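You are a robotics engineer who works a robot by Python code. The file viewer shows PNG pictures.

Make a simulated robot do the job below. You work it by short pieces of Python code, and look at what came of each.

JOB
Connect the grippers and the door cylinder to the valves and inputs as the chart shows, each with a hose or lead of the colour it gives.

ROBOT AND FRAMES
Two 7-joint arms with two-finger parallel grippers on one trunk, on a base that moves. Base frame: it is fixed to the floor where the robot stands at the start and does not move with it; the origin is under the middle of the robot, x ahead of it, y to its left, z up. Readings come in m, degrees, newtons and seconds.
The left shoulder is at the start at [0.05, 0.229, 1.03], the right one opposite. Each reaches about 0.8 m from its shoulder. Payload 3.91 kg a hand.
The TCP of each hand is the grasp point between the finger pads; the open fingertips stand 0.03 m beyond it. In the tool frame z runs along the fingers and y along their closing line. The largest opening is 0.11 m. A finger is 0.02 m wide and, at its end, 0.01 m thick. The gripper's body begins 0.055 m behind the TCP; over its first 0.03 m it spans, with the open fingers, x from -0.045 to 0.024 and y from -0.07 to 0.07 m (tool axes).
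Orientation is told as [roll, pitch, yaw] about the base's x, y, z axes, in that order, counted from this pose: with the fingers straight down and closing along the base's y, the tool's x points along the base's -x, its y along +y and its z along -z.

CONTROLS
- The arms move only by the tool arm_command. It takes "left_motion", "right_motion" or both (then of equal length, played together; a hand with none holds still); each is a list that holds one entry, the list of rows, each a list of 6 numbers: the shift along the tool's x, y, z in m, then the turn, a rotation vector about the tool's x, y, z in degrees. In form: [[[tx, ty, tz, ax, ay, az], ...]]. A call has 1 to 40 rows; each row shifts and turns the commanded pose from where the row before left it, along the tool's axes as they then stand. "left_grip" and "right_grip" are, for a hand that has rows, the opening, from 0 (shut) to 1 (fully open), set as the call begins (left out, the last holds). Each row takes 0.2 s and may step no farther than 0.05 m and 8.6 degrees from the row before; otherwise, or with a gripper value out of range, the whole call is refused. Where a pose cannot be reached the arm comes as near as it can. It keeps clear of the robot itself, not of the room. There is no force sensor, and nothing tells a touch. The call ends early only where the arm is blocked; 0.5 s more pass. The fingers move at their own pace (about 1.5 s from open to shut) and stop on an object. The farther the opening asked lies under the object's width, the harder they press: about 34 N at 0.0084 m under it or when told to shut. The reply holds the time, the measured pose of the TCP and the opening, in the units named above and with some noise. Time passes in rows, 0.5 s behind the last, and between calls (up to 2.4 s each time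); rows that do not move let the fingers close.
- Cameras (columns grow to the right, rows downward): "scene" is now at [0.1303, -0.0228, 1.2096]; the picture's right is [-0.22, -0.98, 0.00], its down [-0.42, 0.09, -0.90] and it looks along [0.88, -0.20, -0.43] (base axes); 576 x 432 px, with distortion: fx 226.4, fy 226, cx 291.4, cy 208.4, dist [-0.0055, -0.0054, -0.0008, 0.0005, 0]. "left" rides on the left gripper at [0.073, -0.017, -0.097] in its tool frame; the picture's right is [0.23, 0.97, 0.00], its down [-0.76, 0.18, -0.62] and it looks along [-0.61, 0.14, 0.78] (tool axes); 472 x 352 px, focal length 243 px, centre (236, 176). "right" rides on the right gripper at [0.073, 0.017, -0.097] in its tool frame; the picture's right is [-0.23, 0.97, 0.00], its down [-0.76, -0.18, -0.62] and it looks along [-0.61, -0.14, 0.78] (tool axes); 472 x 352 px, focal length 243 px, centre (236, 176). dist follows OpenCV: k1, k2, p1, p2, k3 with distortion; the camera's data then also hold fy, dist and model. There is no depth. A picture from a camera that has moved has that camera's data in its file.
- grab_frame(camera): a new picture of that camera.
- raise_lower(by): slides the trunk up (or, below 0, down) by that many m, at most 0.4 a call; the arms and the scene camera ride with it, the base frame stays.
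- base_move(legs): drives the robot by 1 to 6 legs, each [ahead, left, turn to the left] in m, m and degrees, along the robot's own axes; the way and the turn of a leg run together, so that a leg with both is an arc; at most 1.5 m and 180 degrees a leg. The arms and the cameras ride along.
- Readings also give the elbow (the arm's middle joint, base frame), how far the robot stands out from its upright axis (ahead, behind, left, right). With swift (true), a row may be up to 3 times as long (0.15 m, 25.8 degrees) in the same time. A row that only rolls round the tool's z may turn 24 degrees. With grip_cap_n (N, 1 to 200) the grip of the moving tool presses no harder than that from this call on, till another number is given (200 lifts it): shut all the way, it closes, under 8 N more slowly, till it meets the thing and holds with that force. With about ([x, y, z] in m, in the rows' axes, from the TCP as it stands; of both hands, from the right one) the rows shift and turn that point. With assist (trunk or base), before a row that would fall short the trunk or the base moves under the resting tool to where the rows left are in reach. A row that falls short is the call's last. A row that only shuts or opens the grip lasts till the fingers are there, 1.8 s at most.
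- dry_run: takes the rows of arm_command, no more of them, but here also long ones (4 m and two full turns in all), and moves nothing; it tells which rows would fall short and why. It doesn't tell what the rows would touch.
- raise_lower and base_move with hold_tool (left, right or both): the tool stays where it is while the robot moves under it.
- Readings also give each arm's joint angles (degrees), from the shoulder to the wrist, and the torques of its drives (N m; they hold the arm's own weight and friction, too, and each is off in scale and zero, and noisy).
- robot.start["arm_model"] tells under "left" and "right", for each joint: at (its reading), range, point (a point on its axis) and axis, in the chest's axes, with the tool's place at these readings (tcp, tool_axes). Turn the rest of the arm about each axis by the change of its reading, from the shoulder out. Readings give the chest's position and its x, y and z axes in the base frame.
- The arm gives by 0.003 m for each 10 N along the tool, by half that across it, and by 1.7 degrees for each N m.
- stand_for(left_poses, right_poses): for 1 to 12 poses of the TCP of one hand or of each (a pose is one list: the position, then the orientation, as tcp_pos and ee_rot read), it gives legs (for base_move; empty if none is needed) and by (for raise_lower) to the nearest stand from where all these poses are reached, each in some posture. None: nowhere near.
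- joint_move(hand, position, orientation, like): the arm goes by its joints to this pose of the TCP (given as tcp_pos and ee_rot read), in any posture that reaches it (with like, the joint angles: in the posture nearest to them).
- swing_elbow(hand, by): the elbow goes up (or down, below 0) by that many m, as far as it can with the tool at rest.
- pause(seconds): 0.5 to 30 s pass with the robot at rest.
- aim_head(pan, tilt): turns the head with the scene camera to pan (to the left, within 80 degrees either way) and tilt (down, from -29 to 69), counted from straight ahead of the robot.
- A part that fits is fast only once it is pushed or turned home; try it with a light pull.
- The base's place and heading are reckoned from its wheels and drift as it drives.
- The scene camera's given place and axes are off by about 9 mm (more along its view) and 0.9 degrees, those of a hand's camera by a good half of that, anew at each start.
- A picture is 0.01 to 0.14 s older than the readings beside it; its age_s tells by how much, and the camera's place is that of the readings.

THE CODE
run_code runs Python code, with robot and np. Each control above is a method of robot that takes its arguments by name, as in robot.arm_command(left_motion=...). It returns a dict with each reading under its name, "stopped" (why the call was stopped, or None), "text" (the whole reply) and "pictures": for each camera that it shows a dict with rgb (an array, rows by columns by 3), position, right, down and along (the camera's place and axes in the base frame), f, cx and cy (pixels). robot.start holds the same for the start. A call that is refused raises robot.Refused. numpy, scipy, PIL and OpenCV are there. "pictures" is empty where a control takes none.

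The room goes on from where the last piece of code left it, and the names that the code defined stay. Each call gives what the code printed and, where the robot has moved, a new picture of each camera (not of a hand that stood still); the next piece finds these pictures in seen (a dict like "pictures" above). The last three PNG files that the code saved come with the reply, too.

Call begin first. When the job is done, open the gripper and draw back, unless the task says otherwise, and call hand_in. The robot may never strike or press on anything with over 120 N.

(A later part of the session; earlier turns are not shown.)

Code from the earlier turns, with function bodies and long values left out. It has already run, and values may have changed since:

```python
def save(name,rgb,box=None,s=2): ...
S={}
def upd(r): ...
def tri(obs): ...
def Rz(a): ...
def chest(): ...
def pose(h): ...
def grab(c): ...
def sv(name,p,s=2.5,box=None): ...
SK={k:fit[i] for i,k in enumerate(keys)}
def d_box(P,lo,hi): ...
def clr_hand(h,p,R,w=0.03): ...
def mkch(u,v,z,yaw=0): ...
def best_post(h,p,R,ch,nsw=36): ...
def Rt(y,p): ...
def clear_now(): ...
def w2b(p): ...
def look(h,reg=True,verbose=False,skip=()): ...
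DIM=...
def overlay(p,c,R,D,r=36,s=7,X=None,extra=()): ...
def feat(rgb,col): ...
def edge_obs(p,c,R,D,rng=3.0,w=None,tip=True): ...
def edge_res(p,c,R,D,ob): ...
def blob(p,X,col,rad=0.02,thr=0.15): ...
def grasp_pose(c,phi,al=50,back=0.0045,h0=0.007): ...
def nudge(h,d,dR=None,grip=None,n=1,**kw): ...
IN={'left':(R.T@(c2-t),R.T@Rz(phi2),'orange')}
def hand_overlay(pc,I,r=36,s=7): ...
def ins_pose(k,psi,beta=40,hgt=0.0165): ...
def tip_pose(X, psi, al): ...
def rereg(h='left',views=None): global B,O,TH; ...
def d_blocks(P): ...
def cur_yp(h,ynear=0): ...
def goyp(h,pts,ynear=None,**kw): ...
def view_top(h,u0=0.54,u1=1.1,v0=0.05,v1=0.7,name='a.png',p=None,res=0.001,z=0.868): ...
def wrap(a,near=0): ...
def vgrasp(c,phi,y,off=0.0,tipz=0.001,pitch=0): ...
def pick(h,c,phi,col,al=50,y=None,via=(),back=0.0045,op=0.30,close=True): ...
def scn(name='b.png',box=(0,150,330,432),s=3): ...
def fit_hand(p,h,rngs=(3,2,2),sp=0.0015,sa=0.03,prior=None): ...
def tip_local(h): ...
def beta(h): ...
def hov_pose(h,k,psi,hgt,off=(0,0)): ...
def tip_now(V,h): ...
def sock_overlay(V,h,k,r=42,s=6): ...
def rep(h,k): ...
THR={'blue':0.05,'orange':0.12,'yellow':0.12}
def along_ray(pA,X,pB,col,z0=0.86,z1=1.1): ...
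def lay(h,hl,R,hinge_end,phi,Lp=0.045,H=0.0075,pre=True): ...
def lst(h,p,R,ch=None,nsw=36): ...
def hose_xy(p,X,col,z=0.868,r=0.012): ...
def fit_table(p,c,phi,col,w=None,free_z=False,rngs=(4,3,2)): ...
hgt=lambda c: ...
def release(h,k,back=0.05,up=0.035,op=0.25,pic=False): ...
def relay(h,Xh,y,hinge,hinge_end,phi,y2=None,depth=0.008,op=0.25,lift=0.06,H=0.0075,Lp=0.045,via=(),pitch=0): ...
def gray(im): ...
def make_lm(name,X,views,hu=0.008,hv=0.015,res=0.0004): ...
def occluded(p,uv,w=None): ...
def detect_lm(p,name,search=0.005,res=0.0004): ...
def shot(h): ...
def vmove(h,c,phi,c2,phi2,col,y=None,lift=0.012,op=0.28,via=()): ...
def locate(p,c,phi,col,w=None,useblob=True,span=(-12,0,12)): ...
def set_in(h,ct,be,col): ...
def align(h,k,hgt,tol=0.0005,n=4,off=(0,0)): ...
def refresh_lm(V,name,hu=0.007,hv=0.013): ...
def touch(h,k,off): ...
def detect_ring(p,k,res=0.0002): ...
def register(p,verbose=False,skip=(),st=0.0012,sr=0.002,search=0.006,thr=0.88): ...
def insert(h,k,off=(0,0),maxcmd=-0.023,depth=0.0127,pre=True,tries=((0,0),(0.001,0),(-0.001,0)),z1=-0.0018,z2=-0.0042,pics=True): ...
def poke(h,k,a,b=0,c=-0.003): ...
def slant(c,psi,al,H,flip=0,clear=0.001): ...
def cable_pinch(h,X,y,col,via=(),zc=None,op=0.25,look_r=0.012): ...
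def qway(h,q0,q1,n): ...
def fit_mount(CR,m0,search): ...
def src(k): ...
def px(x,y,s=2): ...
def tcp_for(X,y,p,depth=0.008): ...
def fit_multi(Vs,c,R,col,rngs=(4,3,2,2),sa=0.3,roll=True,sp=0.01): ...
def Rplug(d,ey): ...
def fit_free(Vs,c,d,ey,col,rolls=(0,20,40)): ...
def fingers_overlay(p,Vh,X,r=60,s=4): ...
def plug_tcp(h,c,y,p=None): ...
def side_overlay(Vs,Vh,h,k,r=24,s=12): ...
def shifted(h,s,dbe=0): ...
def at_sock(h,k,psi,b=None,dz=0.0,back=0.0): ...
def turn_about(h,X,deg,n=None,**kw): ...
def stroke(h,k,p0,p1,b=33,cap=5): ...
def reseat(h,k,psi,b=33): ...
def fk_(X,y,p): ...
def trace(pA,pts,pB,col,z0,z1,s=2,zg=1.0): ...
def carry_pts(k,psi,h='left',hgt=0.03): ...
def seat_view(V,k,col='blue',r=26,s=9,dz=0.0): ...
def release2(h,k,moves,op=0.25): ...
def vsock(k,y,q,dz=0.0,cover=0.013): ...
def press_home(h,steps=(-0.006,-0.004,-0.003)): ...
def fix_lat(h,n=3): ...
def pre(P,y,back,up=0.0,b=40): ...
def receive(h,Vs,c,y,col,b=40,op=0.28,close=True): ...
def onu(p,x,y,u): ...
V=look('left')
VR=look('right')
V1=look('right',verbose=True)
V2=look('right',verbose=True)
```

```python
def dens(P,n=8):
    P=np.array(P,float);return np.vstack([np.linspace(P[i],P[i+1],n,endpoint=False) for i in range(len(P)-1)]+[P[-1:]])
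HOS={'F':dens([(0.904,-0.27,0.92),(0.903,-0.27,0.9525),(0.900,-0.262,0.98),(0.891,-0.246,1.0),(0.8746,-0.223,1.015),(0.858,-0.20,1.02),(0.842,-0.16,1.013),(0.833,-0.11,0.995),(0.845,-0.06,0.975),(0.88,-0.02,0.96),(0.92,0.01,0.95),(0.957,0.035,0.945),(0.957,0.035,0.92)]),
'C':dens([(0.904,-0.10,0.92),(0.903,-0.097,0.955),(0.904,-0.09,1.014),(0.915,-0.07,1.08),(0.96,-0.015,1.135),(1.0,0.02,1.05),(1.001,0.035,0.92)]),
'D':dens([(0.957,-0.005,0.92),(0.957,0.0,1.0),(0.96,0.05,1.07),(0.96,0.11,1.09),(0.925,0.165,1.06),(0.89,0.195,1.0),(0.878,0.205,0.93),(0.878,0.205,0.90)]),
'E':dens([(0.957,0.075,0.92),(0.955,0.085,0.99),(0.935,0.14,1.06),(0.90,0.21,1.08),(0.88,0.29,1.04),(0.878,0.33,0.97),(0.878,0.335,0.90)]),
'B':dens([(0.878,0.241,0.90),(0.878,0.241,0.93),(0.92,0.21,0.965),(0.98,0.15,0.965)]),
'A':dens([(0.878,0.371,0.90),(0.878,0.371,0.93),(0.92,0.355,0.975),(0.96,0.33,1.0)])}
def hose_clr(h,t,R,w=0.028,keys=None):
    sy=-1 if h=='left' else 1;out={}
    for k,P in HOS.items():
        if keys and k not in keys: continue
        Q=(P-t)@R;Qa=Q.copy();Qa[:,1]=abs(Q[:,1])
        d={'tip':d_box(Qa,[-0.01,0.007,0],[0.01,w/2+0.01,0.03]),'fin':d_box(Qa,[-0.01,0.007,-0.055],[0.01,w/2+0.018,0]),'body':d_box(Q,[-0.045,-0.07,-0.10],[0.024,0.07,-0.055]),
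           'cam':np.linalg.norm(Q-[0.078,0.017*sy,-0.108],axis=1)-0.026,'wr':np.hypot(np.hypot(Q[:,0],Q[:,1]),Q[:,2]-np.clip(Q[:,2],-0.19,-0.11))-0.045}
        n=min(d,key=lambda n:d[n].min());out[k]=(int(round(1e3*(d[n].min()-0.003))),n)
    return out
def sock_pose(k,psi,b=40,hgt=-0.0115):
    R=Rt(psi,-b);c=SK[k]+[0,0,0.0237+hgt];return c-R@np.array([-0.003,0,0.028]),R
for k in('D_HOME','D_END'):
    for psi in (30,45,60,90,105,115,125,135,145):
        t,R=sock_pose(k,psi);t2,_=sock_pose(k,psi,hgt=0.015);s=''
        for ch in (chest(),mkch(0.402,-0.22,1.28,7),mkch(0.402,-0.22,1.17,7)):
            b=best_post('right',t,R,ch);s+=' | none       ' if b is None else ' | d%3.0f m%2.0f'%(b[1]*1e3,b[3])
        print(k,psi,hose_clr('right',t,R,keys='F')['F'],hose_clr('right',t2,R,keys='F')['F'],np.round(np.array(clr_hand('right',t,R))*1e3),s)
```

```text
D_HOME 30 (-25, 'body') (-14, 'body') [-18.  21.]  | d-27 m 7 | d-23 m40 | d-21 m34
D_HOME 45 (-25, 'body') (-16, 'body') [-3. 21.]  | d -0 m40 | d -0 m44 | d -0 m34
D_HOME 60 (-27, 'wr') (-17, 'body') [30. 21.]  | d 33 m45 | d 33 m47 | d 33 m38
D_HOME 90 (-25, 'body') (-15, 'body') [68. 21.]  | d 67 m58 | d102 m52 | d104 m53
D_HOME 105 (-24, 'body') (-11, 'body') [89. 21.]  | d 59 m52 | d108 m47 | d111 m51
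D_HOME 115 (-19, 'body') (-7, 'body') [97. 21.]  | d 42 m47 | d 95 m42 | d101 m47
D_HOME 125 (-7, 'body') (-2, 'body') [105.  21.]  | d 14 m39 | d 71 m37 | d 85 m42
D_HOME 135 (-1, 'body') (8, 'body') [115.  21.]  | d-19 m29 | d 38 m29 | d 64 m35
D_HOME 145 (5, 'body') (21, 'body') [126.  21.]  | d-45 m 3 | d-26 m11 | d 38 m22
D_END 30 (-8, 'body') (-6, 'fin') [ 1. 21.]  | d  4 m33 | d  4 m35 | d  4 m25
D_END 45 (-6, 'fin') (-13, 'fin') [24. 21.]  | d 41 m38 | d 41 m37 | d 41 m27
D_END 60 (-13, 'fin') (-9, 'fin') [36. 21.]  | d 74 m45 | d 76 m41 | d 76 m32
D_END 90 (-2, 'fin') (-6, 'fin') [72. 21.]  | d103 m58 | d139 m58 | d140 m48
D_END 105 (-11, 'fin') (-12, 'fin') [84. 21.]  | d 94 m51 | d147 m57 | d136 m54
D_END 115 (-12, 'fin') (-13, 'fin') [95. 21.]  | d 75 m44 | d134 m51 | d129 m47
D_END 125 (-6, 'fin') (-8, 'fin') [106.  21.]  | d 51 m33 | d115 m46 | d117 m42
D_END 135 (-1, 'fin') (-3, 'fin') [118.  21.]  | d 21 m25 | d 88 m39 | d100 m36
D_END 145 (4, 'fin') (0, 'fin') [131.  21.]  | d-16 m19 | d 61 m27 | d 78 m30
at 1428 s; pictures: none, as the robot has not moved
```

```python
for k in('X4','X3','X2','X1'):
    for psi in (-20,-30,-40,-50,-60,-70,-80,-90):
        t,R=sock_pose(k,psi);t2,_=sock_pose(k,psi,hgt=0.015)
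        b=best_post('left',t,R,chest());s=' | none       ' if b is None else ' | d%3.0f m%2.0f'%(b[1]*1e3,b[3])
        f=lambda t:{a:b for a,b in hose_clr('left',t,R).items() if b[0]<15}
        hc=np.round(np.array(clr_hand('left',t,R))*1e3)
        if hc[0]>0: print(k,psi,hc,s,f(t),f(t2))
for z in (1.36,1.42):
  for p in (-10,-20,-30,-40):
    b=best_post('right',np.array([0.845,-0.09,z]),Rt(85,p),chest());print(z,p,None if b is None else (np.round(b[1:4],3),np.round(b[4])))
```

```text
X4 -60 [ 8. 21.]  | d 61 m41 {} {'F': (8, 'tip')}
X4 -70 [22. 21.]  | d 73 m45 {} {'F': (5, 'fin')}
X4 -80 [34. 21.]  | d 92 m51 {'F': (12, 'fin')} {'F': (0, 'fin')}
X4 -90 [41. 18.]  | d 97 m57 {'F': (6, 'fin'), 'D': (11, 'body'), 'E': (8, 'body')} {'F': (-4, 'fin'), 'D': (11, 'body'), 'E': (13, 'body')}
X3 -40 [ 2. 21.]  | d 47 m33 {} {}
X3 -50 [17. 21.]  | d 60 m36 {} {}
X3 -60 [30. 21.]  | d 62 m40 {} {}
X3 -70 [36. 21.]  | d 95 m46 {} {}
X3 -80 [44. 21.]  | d 99 m51 {} {'E': (14, 'body')}
X3 -90 [55. 18.]  | d 87 m58 {'D': (1, 'wr'), 'E': (-2, 'wr')} {'D': (10, 'wr'), 'E': (1, 'body')}
X2 -20 [ 5. 21.]  | d 29 m28 {} {}
X2 -30 [18. 21.]  | d 47 m30 {} {}
X2 -40 [33. 21.]  | d 62 m33 {} {}
X2 -50 [42. 21.]  | d 71 m36 {} {}
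X2 -60 [49. 21.]  | d 87 m41 {} {}
X2 -70 [58. 21.]  | d108 m46 {} {'D': (13, 'body'), 'E': (14, 'body')}
X2 -80 [69. 21.]  | d 94 m52 {'D': (5, 'wr'), 'E': (7, 'wr')} {'D': (12, 'wr'), 'E': (5, 'body')}
X2 -90 [81. 18.]  | d 83 m59 {'D': (-12, 'wr'), 'E': (-16, 'wr')} {'D': (-4, 'wr'), 'E': (-14, 'wr')}
X1 -20 [37. 21.]  | d 46 m28 {} {}
X1 -30 [52. 21.]  | d 62 m30 {} {}
X1 -40 [61. 21.]  | d 70 m33 {} {}
X1 -50 [68. 21.]  | d 81 m37 {'D': (6, 'body')} {'D': (7, 'body')}
X1 -60 [78. 21.]  | d120 m42 {'D': (-7, 'body')} {'D': (-6, 'body')}
X1 -70 [89. 12.]  | d109 m48 {'D': (-6, 'body'), 'B': (14, 'body')} {'D': (-12, 'body'), 'E': (8, 'body')}
X1 -80 [101.   4.]  | d 95 m54 {'D': (-11, 'wr'), 'E': (-3, 'wr'), 'B': (7, 'body')} {'D': (-6, 'body'), 'E': (-2, 'wr')}
X1 -90 [113.   2.]  | d 84 m58 {'D': (-26, 'wr'), 'E': (-27, 'wr'), 'B': (4, 'body')} {'D': (-16, 'wr'), 'E': (-24, 'wr')}
1.36 -10 (array([ 0.185,  0.067, 28.874]), array([ 140.,    8., -115.,   71.,  -34.,   86.,  149.]))
1.36 -20 (array([ 0.166,  0.085, 32.747]), array([ 131.,   17., -101.,   78.,  -44.,   82.,  156.]))
1.36 -30 (array([ 0.157,  0.101, 39.962]), array([126.,  24., -95.,  84., -46.,  75., 157.]))
1.36 -40 (array([ 0.154,  0.114, 46.682]), array([120.,  29., -88.,  89., -50.,  68., 159.]))
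1.42 -10 (array([ 0.196,  0.055, 20.489]), array([ 146.,    3., -121.,   58.,  -25.,   95.,  142.]))
1.42 -20 (array([ 0.186,  0.075, 26.907]), array([ 140.,   12., -108.,   66.,  -33.,   88.,  149.]))
1.42 -30 (array([ 0.179,  0.091, 33.368]), array([ 137.,   19., -103.,   73.,  -34.,   79.,  151.]))
1.42 -40 (array([ 0.158,  0.105, 39.545]), array([125.,  25., -87.,  80., -45.,  75., 157.]))
at 1428 s; pictures: none, as the robot has not moved
```

```python
goyp('right',[([0.88,-0.45,1.12],60,-15),([0.70,-0.47,1.06],10,10)],grip=0.6)
V=look('right');sv('b.png',V,2)
c,phi,ql=locate(V,[0.621,-0.418,0.8671],180,'yellow',S['right_gripper_width']);print(c,phi,ql)
gp,gR=grasp_pose(c,phi);print(clr_hand('right',gp,gR),best_post('right',gp,gR,chest())[1:5])
save('a.png',overlay(V,c,Rz(phi),DIM['lead'],42,6),None,1)
```

```text
right at [ 0.698 -0.471  1.06 ] err [-2.4 -0.9  0.3] deg 0.7 w 0.0664 q [ 91  88 -97 127  91 -94  30] clr h 65 185 a 100
[ 0.6219 -0.4184  0.8671] 177.59945449503198 (51, 0.1)
(np.float64(0.06558341581960755), np.float64(0.017044072721785996)) (np.float64(0.1080678633946925), np.float64(0.17761771008621763), np.float64(24.592531109078507), array([  66.1703,   58.19  , -109.7631,   95.5296,  105.2137,  -90.4075,   36.789 ]))
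at 1432 s; pictures: scene, right, b.png, a.png
```

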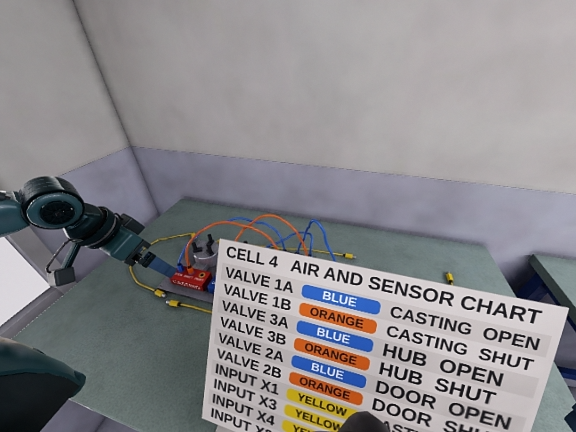

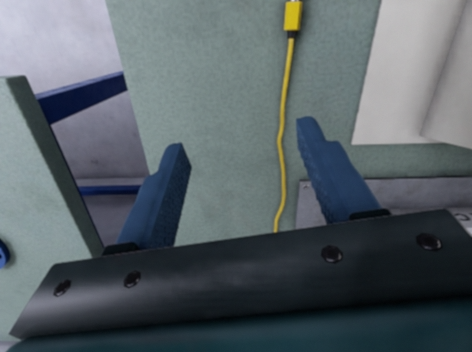

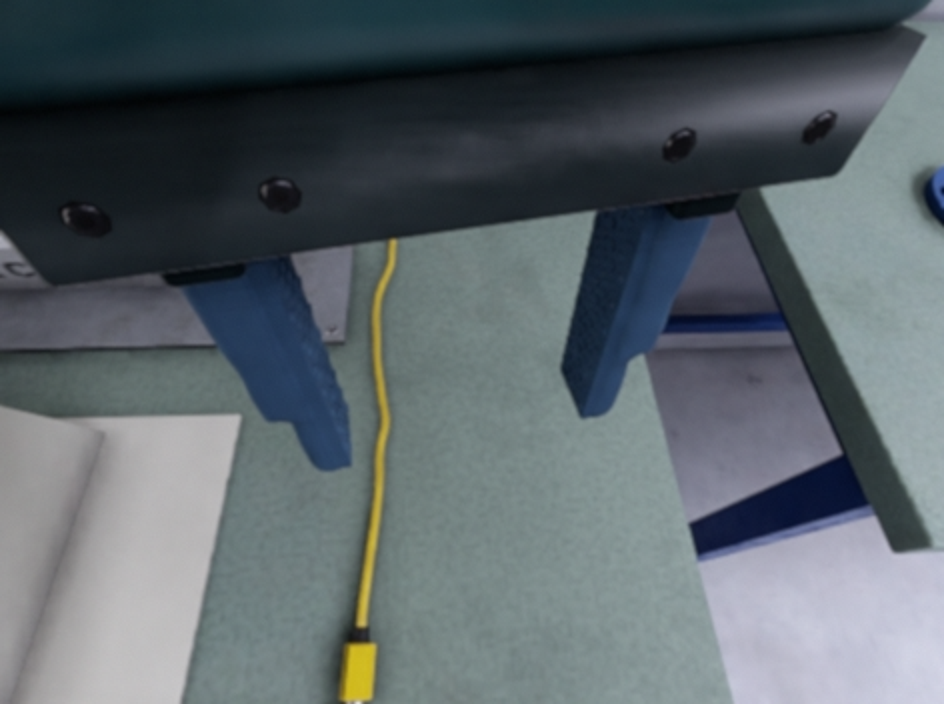

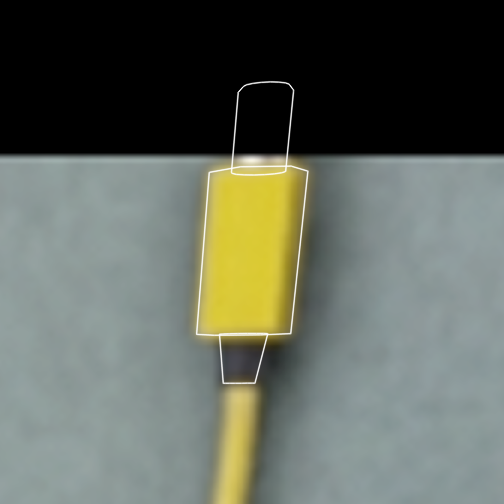

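```python
c,phi=pick('right',c,phi,'yellow',y=0)
print(beta('right'),IN['right'][0])
```

```text
view1 [ 0.6217 -0.4167  0.8671] 178.0 (91, 0.14)
view2 [ 0.6217 -0.4168  0.8671] 177.7 (105, 0.18)
view3 err mm [ 1.  -0.4  0.1] (111, 0.22)
width 0.0146
in hand: tip shift mm [ 0.4  0.2 -0.1] tilt 1.5 n 29 med 0.33
40.092811488747465 [-0.0031  0.      0.0272]
at 1436 s; pictures: scene, right, a.png
```

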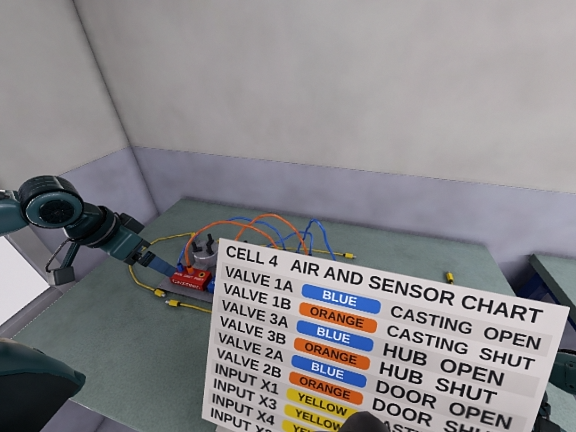

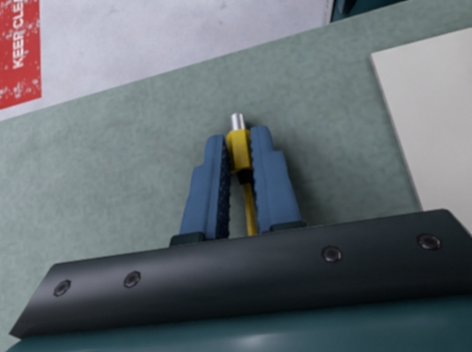

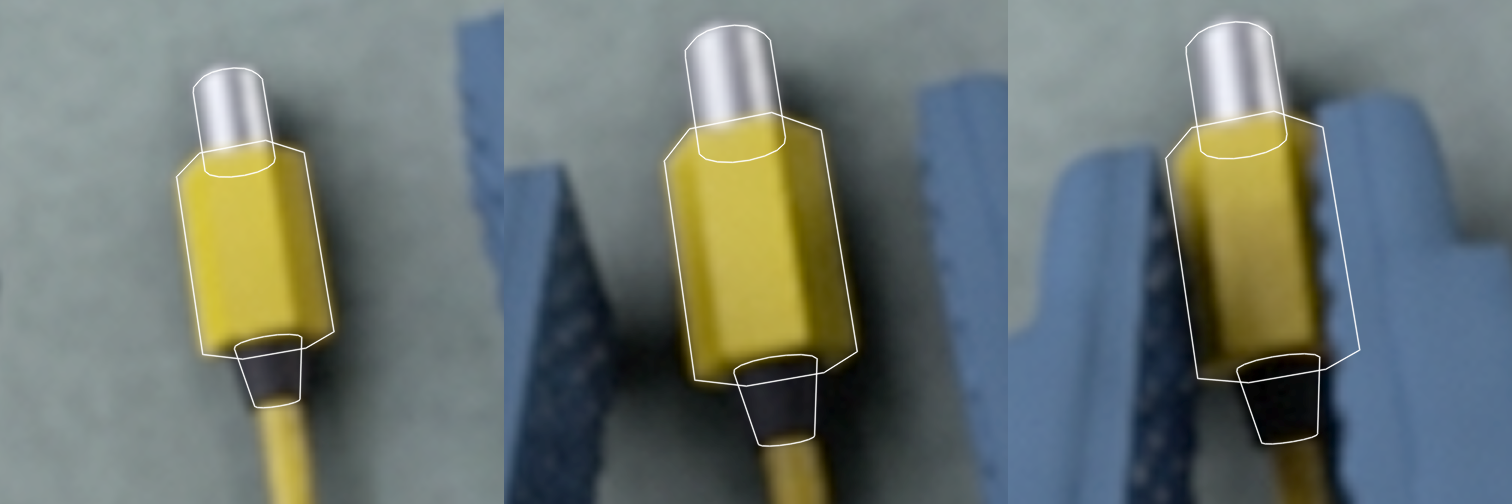

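```python
p,R=pose('right')
goyp('right',[(p+[0.005,0,0.05],-2,48),([0.74,-0.46,1.08],0,25),([0.84,-0.47,1.24],5,-5),([0.87,-0.47,1.40],15,-28)],step=0.014,ang=4)
upd(robot.aim_head(pan=-20,tilt=15));upd(robot.pause(seconds=4))
p=grab('scene');save('a.png',p['rgb'],None,2);fix_lat('right')
```

```text
right at [ 0.871 -0.47   1.4  ] err [ 1.3  0.5 -0.1] deg 0.1 w 0.0146 q [ 123   62  -79   86   98 -104   13] clr h 53 43 a 100
in hand: tip shift mm [0.7 0.4 0.1] tilt 3.2 n 42 med 0.54
in hand: tip shift mm [0.8 0.3 0. ] tilt 4.3 n 43 med 0.63
in hand: tip shift mm [0.8 0.3 0.2] tilt 5.4 n 43 med 0.68
lat [0.44 0.32 0.32]
at 1458 s; pictures: scene, right, a.png
```

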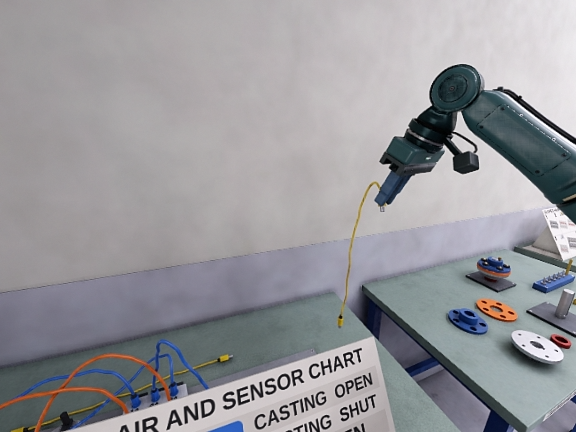

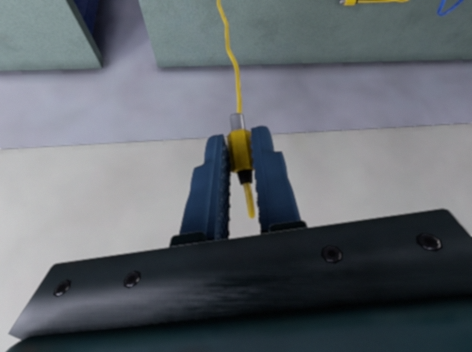

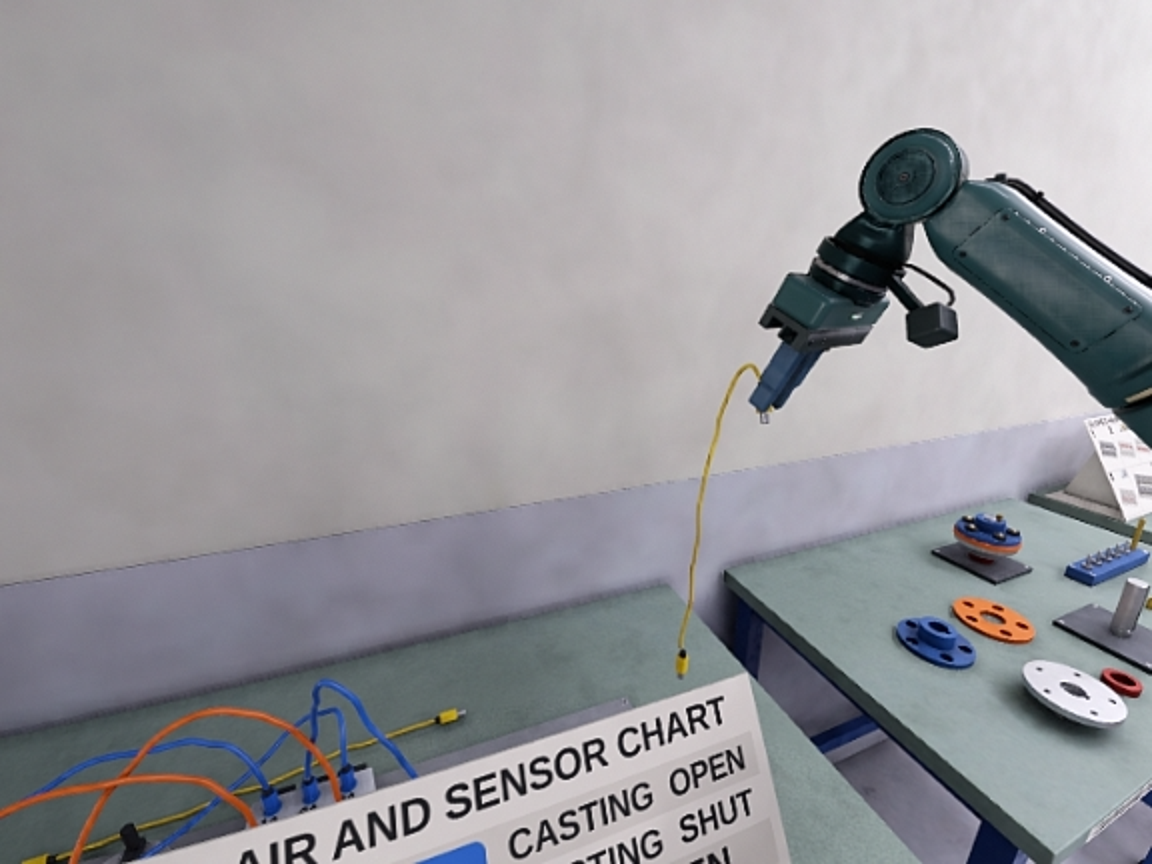

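```python
goyp('right',[([0.86,-0.43,1.48],50,-35),([0.845,-0.30,1.50],82,-36),([0.84,-0.06,1.50],85,-36)],step=0.007,ang=2)
upd(robot.aim_head(pan=12,tilt=25))
goyp('left',[([0.78,0.28,1.18],-50,-35),([0.83,0.14,1.16],-75,-40)],grip=0.3)
upd(robot.pause(seconds=12))
VS=grab('scene');save('a.png',VS['rgb'],None,2);VL=look('left');sv('b.png',VL,2);clear_now()
```

```text
right at [ 0.837 -0.06   1.5  ] err [-2.8 -0.1  0.3] deg 0.2 w 0.0146 q [126  10 -70  56 125 -95 -19] clr h 256 364 a 153
left at [0.832 0.138 1.16 ] err [ 2.  -2.  -0.4] deg 0.5 w 0.0326 q [ 61  70 -49 112 110 -74 -37] clr h 47 199 a 158
left: hand-chart 47 hand-blocks 211 arm 157 self 197 el [0.56 0.41 1.23] | right: hand-chart 289 hand-blocks 372 arm 154 self 64 el [ 0.7  -0.36  1.46] |
at 1495 s; pictures: scene, right, left, a.png, b.png
```

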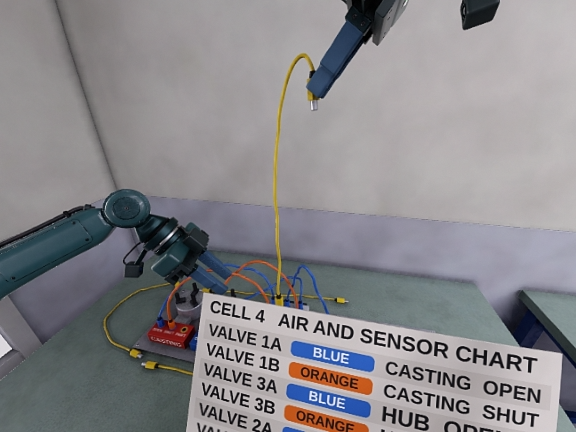

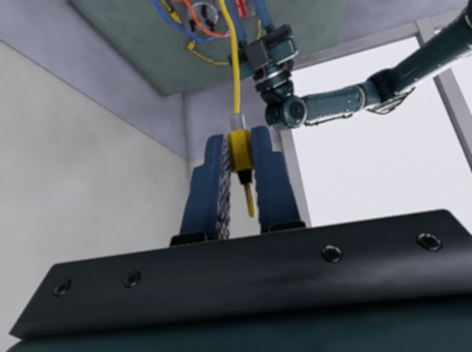

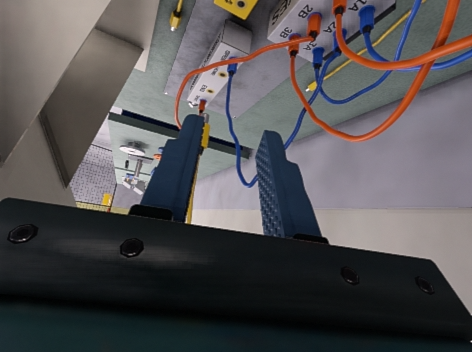

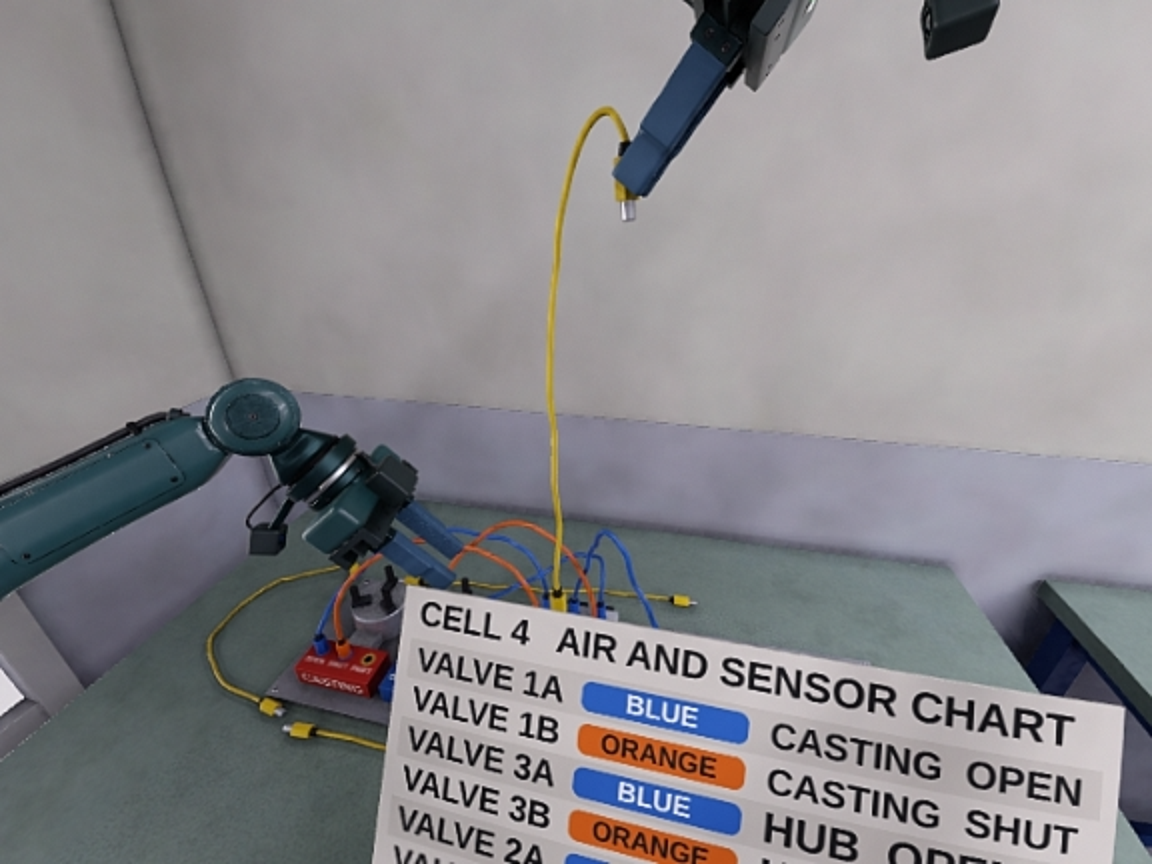

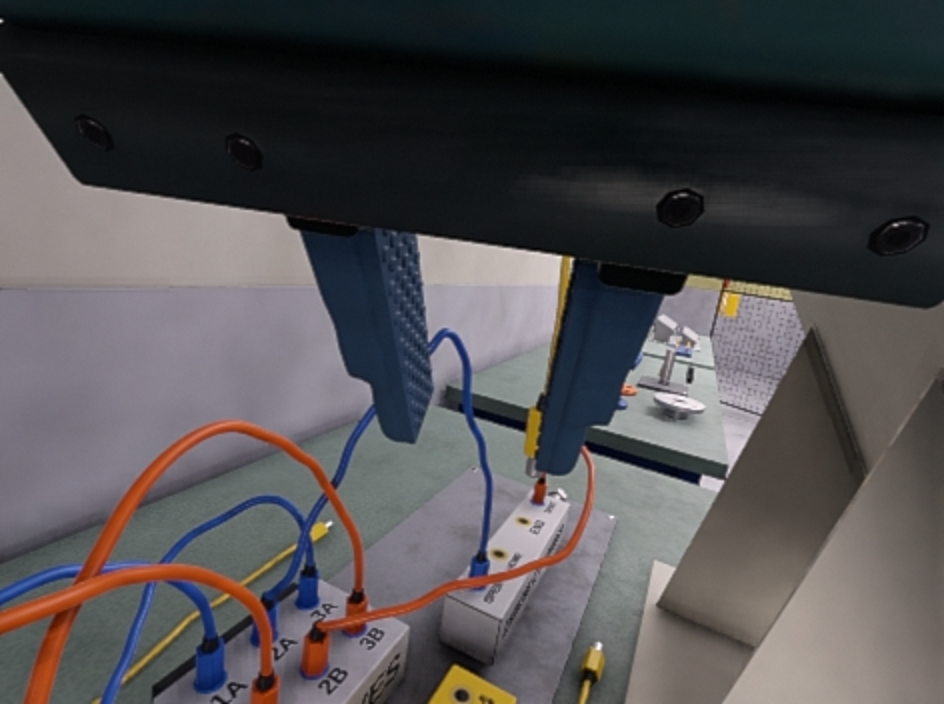

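```python
P=tri([(VS,558/2,601/2),(VL,*px(535,432))]);print(P)
goyp('right',[([0.845,-0.04,1.545],85,-37)],step=0.003,ang=1)
P=P[0]+[0.008,0.02,0.045]
t,y,b=pre(P,-108,0.05);print(t,hose_clr('left',t,Rt(y,b)),clr_hand('left',t,Rt(y,b)))
t2,y2,b2=pre(P,-72,0.05);print(t2,hose_clr('left',t2,Rt(y2,b2)),clr_hand('left',t2,Rt(y2,b2)))
goyp('left',[(t,y,b)],grip=0.45);upd(robot.pause(seconds=10))
V1=look('left');sv('a.png',V1,2)
goyp('left',[(t2,y2,b2)]);V2=look('left');sv('b.png',V2,2)
```

```text
(array([0.8488, 0.0133, 1.0999]), array([0.0009, 0.0009]))
right at [ 0.844 -0.039  1.544] err [-1.5  1.  -0.9] deg 0.2 w 0.0146 q [ 132   -3  -69   32  124 -102  -27] clr h 310 365 a 162
[0.8775 0.0971 1.1652] {'F': (196, 'tip'), 'C': (102, 'tip'), 'D': (80, 'tip'), 'E': (90, 'cam'), 'B': (200, 'tip'), 'A': (202, 'cam')} (np.float64(0.08618002766261519), np.float64(0.21892942026315518))
[0.8361 0.0971 1.1652] {'F': (206, 'tip'), 'C': (130, 'tip'), 'D': (105, 'tip'), 'E': (111, 'tip'), 'B': (208, 'tip'), 'A': (258, 'body')} (np.float64(0.03430598245241596), np.float64(0.22473590510407407))
left at [0.876 0.098 1.166] err [-1.9  0.6  0.6] deg 0.5 w 0.0494 q [ 70  47 -52  86 113 -98 -66] clr h 51 211 a 155
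left at [0.835 0.096 1.166] err [-1.2 -0.6  0.3] deg 0.2 w 0.0494 q [ 63  65 -50 116 104 -72 -26] clr h 34 219 a 126
at 1513 s; pictures: scene, right, left, a.png, b.png
```

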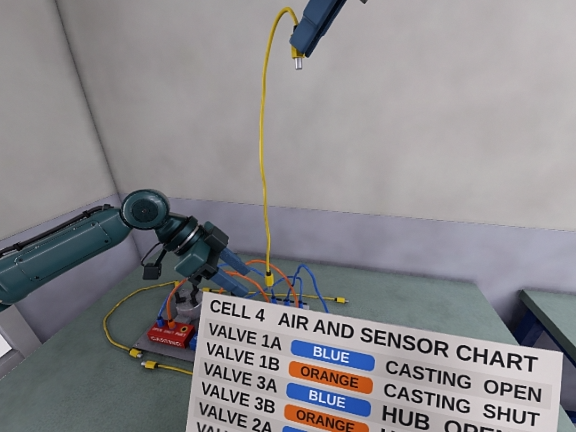

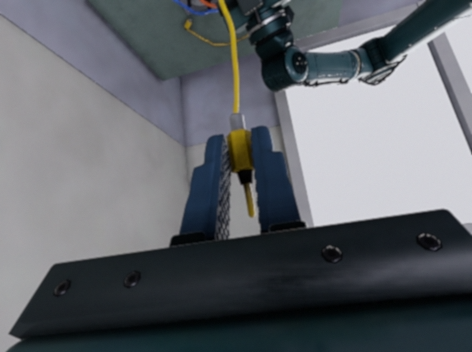

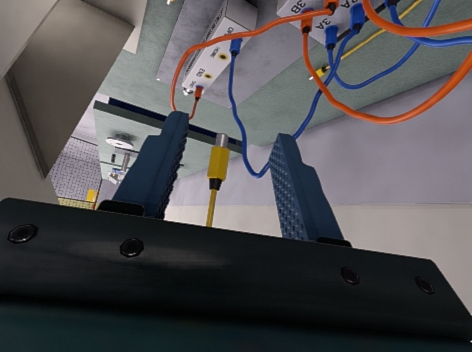

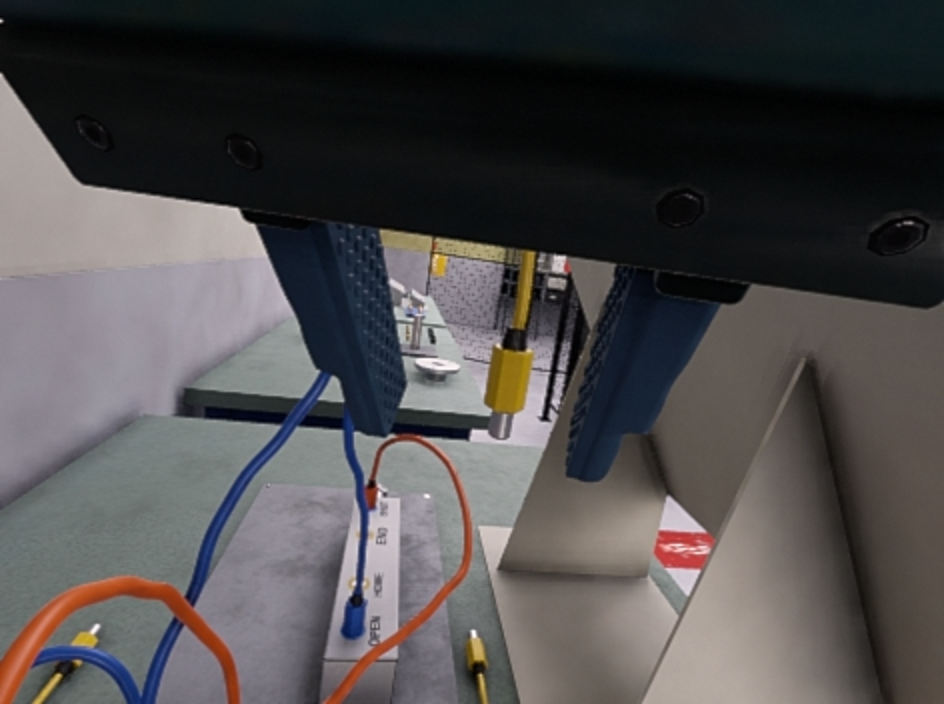

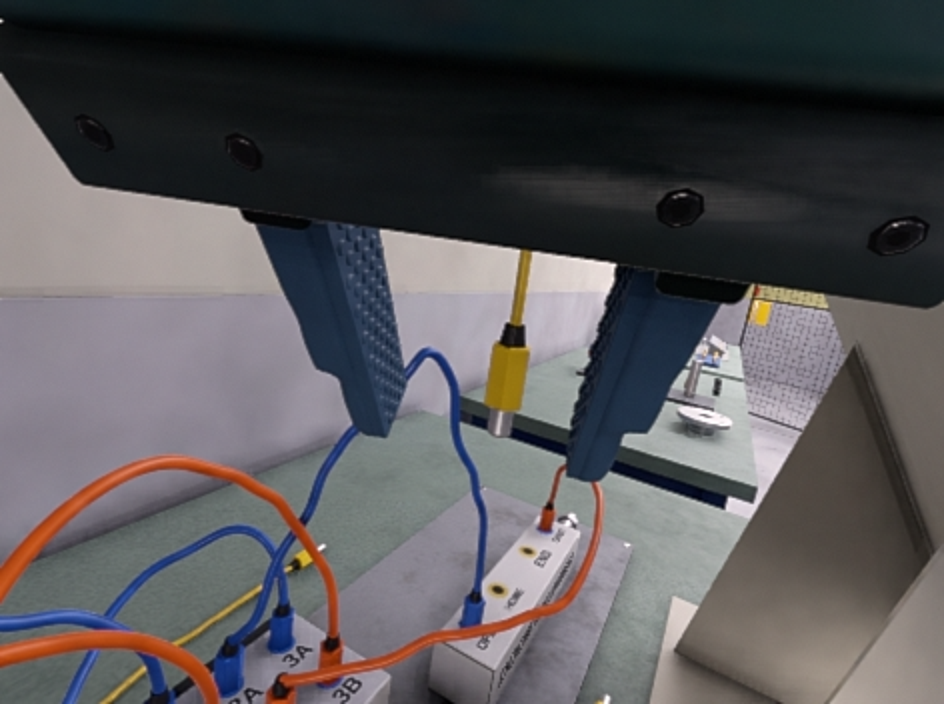

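```python
P=tri([(V1,*px(509,379)),(V2,*px(508,377))]);print(P)
cs=[]
for i in range(6):
    V=look('left',False);b=feat(V['rgb'],'yellow')[140:185,195:240]>THR['yellow'];yy,xx=np.nonzero(b);cs.append((round(xx.mean(),2),round(yy.mean(),2),int(b.sum())))
    upd(robot.pause(seconds=0.5))
print(cs)
c,R1,ro=fit_free([V1,V2],P[0],[0,0,-1],Rz(-80)[:,1],'yellow')
```

```text
(array([0.8542, 0.0353, 1.1473]), array([0.0002, 0.0002]))
[(np.float64(22.95), np.float64(23.22), 566), (np.float64(22.88), np.float64(23.22), 562), (np.float64(23.0), np.float64(23.18), 564), (np.float64(23.14), np.float64(23.08), 571), (np.float64(23.11), np.float64(23.02), 571), (np.float64(23.04), np.float64(23.08), 567)]
c [0.8545 0.0351 1.147 ] d [-0.004 -0.027 -1.   ] roll 20 [(93, 0.35), (89, 0.29)] [np.float64(0.48), np.float64(0.47), np.float64(0.47)]
at 1516 s; pictures: scene, a.png
```

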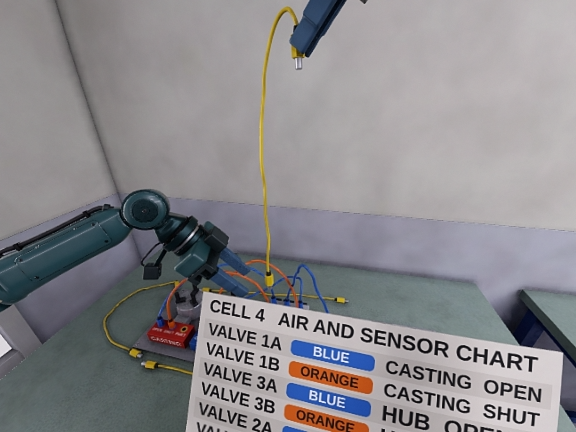

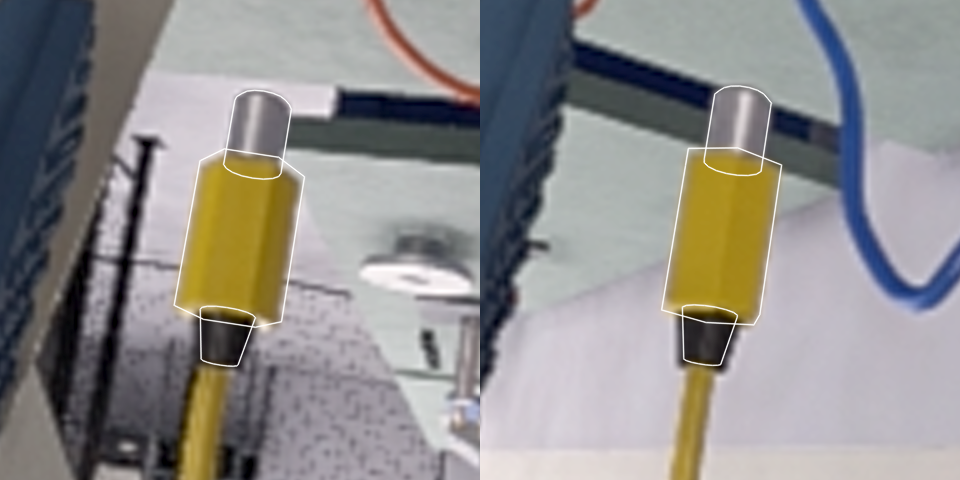

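```python
receive('left',[V1,V2],c,-75,'yellow');print(beta('left'),IN['left'][0]);clear_now()
```

```text
c [0.8545 0.035  1.147 ] d [-0.005 -0.018 -1.   ] roll 25 [(92, 0.33), (89, 0.28), (106, 0.24)] [np.float64(0.43), np.float64(0.39), np.float64(0.41)]
c [0.8546 0.0352 1.1476] d [-0.009 -0.004 -1.   ] roll 25 [(90, 0.33), (91, 0.29), (120, 0.22)] [np.float64(0.45), np.float64(0.45), np.float64(0.45)]
ct [-0.9  0.6 26.6] nreg 4
w 0.0131
in hand: tip shift mm [ 0.6 -0.  -0.5] tilt 1.7 n 39 med 0.16
39.86967325056741 [-0.0009  0.      0.0266]
left: hand-chart 26 hand-blocks 244 arm 105 self 174 el [0.63 0.38 1.21] | right: hand-chart 332 hand-blocks 366 arm 164 self 33 el [ 0.67 -0.3   1.49] |
at 1519 s; pictures: scene, left, a.png, b.png
```

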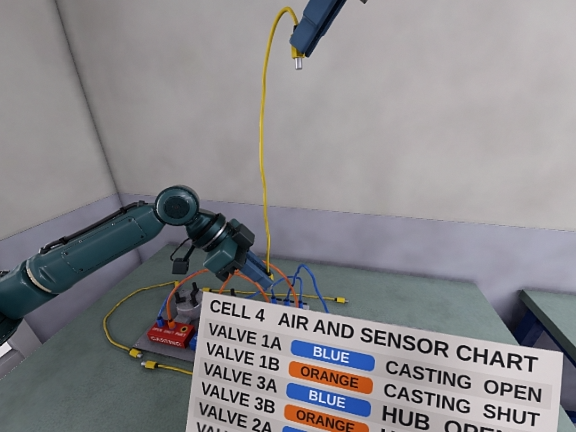

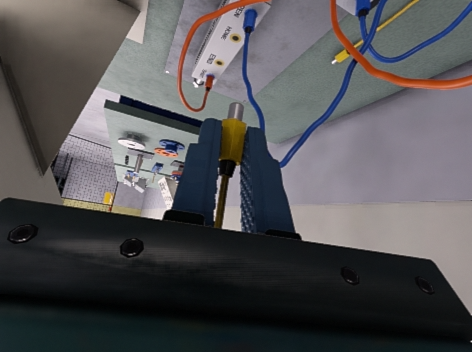

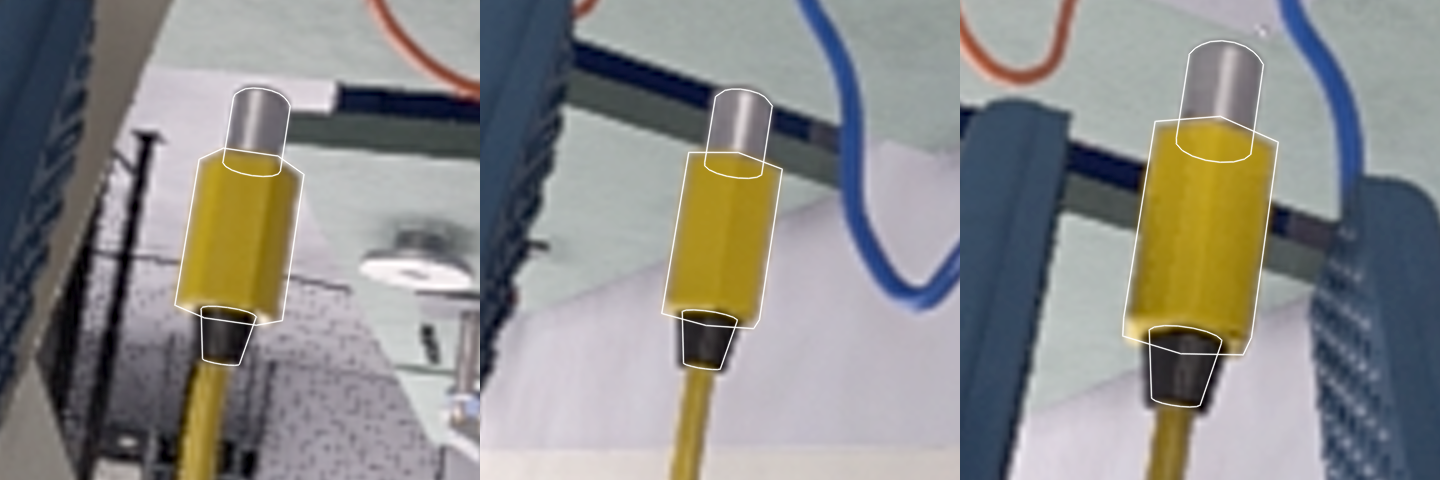

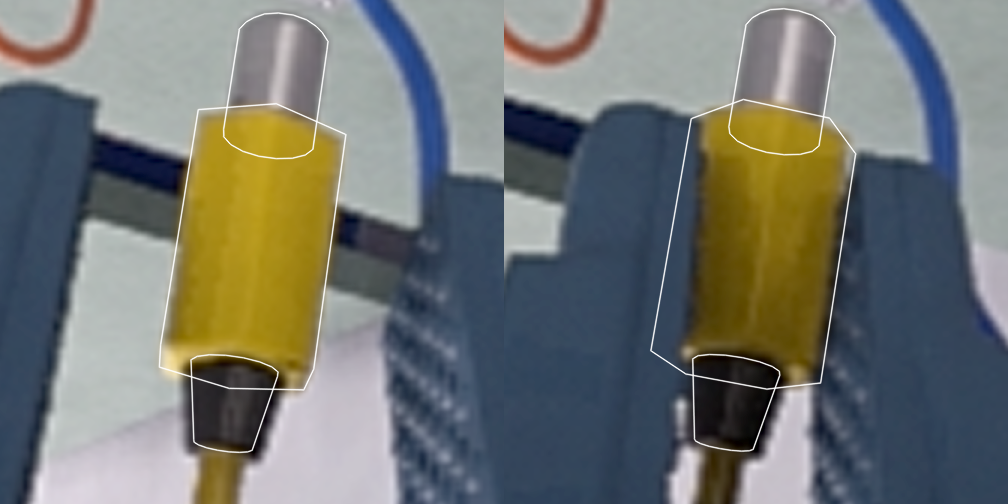

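```python
fix_lat('left')
goyp('right',[([0.85,-0.10,1.45],87,-37),([0.855,-0.14,1.37],90,-38)],step=0.015)
goyp('left',[plug_tcp('left',[0.862,0.045,1.03],-72)],step=0.015)
goyp('right',[([0.86,-0.15,1.225],92,-38)],step=0.015)
goyp('left',[plug_tcp('left',[0.866,0.03,0.94],-69)],step=0.015)
V=look('left',verbose=True);sv('a.png',V,2);VR=look('right');sv('b.png',VR,2);clear_now()
```

```text
in hand: tip shift mm [ 0.7 -0.1 -0.6] tilt 1.7 n 39 med 0.15
in hand: tip shift mm [ 0.6 -0.1 -0.5] tilt 1.6 n 38 med 0.18
in hand: tip shift mm [ 0.6 -0.1 -0.5] tilt 1.6 n 38 med 0.18
lat [-0.06 -0.05 -0.05]
right at [ 0.856 -0.142  1.37 ] err [ 0.6 -1.6 -0. ] deg 0.2 w 0.0146 q [108  31 -70  85 122 -86 -26] clr h 176 350 a 127
left at [0.857 0.064 1.051] err [0.9 2.5 0.9] deg 0.1 w 0.0131 q [ 53  58 -59 111  91 -60 -30] clr h 24 134 a 75
right at [ 0.859 -0.15   1.224] err [-0.9  0.4 -1. ] deg 0.4 w 0.0146 q [ 93  39 -76  99 115 -72 -32] clr h 73 301 a 99
left at [0.859 0.045 0.962] err [-0.6 -1.6  1.8] deg 0.3 w 0.013 q [ 45  53 -64 105  80 -50 -29] clr h 35 55 a 81
reg X2:0.22 X3:0.12 X4:0.19 LX2:0.26 LX3:0.13 LX4:0.09 L1B:0.20 L2B:0.14 L3B:0.28 dt mm [0.4 1.3 0. ] dr [-0.1   0.01 -0.06]
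left: hand-chart 33 hand-blocks 59 arm 90 self 167 el [0.6  0.36 1.14] | right: hand-chart 72 hand-blocks 301 arm 102 self 141 el [ 0.7  -0.51  1.29] |
at 1529 s; pictures: scene, right, left, a.png, b.png
```

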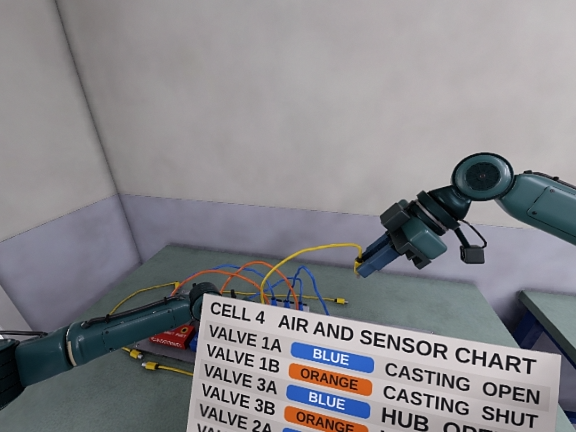

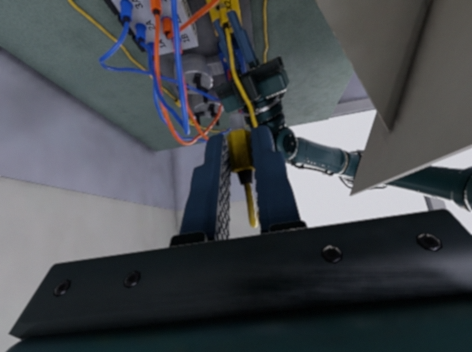

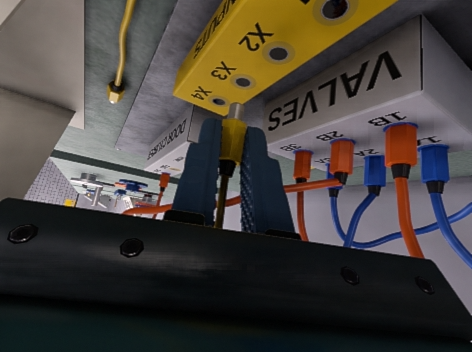

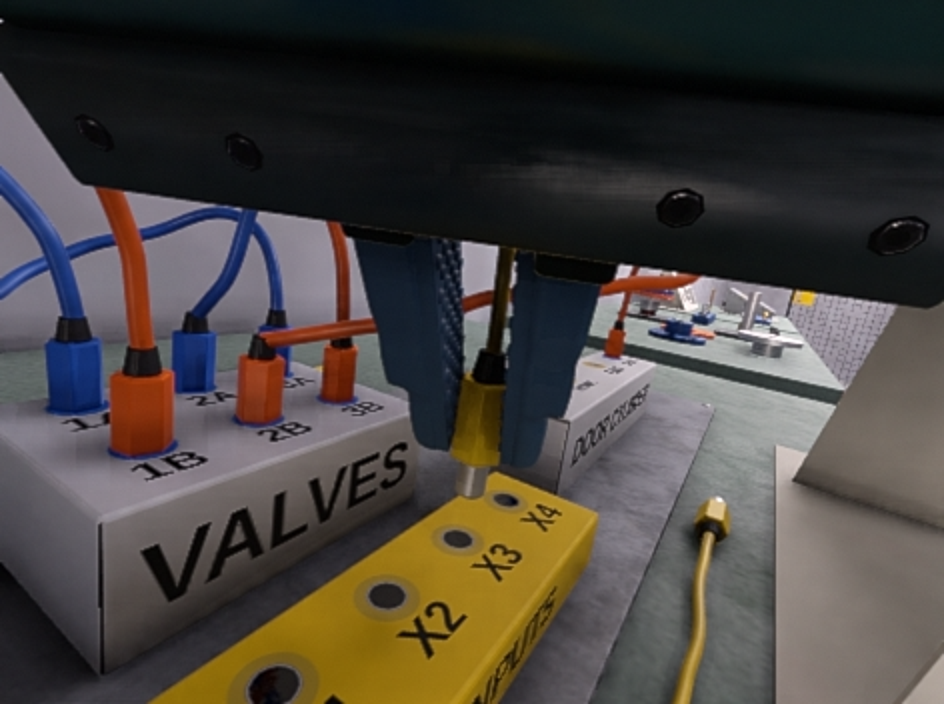

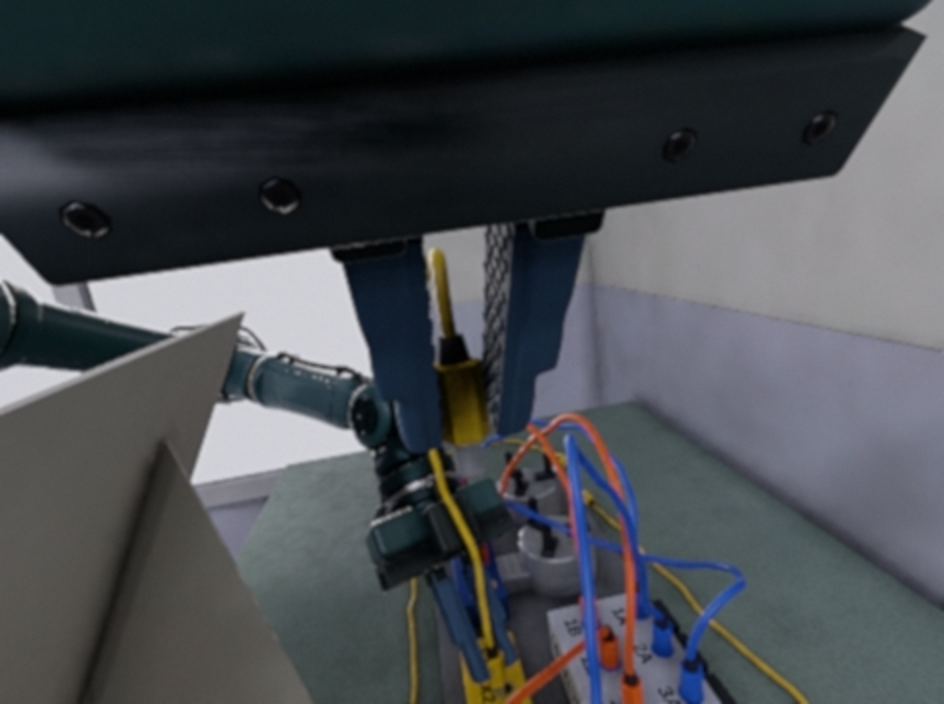

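```python
t,_,b=carry_pts('X4',-68,hgt=0.012)
goyp('left',[(t,-68,b)],step=0.012)
V=look('left',verbose=True);sv('b.png',V,2)
insert('left','X4',pre=False,depth=0.0117,maxcmd=-0.022,tries=((0,0),(-0.001,0),(0.001,0)))
```

```text
left at [ 0.866 -0.002  0.946] err [-1.2  0.1 -1.4] deg 0.2 w 0.013 q [ 45  45 -66 102  72 -49 -22] clr h 18 41 a 72
reg X3:0.11 X4:0.22 LX3:0.17 LX4:0.12 L2B:0.16 L3B:0.17 dt mm [ 0.8  0.9 -0.1] dr [-0.05  0.01 -0.02]
 al 6 [-0.1 -0.6 -6.7]; al 6 [-0.5 -0.7  0.1]; al 6 [-0.5  0.4  0.3];
  cmd -4.0 tip [ 0.9 -0.6 -0. ] n 5 tq 8.37
 al 6 [-0.2  1.5 -0.6]; al 6 [-0.5  0.4 -0.7]; al 6 [-0.5  0.3  0.1];
  cmd -4.0 tip [-1.   0.7 -2.2] n 3 tq 10.45
  cmd -9.0 tip [-0.9  0.6 -5.4] n 3 tq 9.44
  cmd -17.0 tip [ -0.9   0.4 -11.5] n 1 tq 8.41
  cmd -20.0 tip [ -0.7   0.3 -11.6] n 1 tq 6.67
  cmd -8.6 tip [ -0.9   0.5 -11.6] n 1 tq 13.75
X4 ('yellow', -11.6, -11.6)
at 1538 s; pictures: scene, left, b.png, a.png
```

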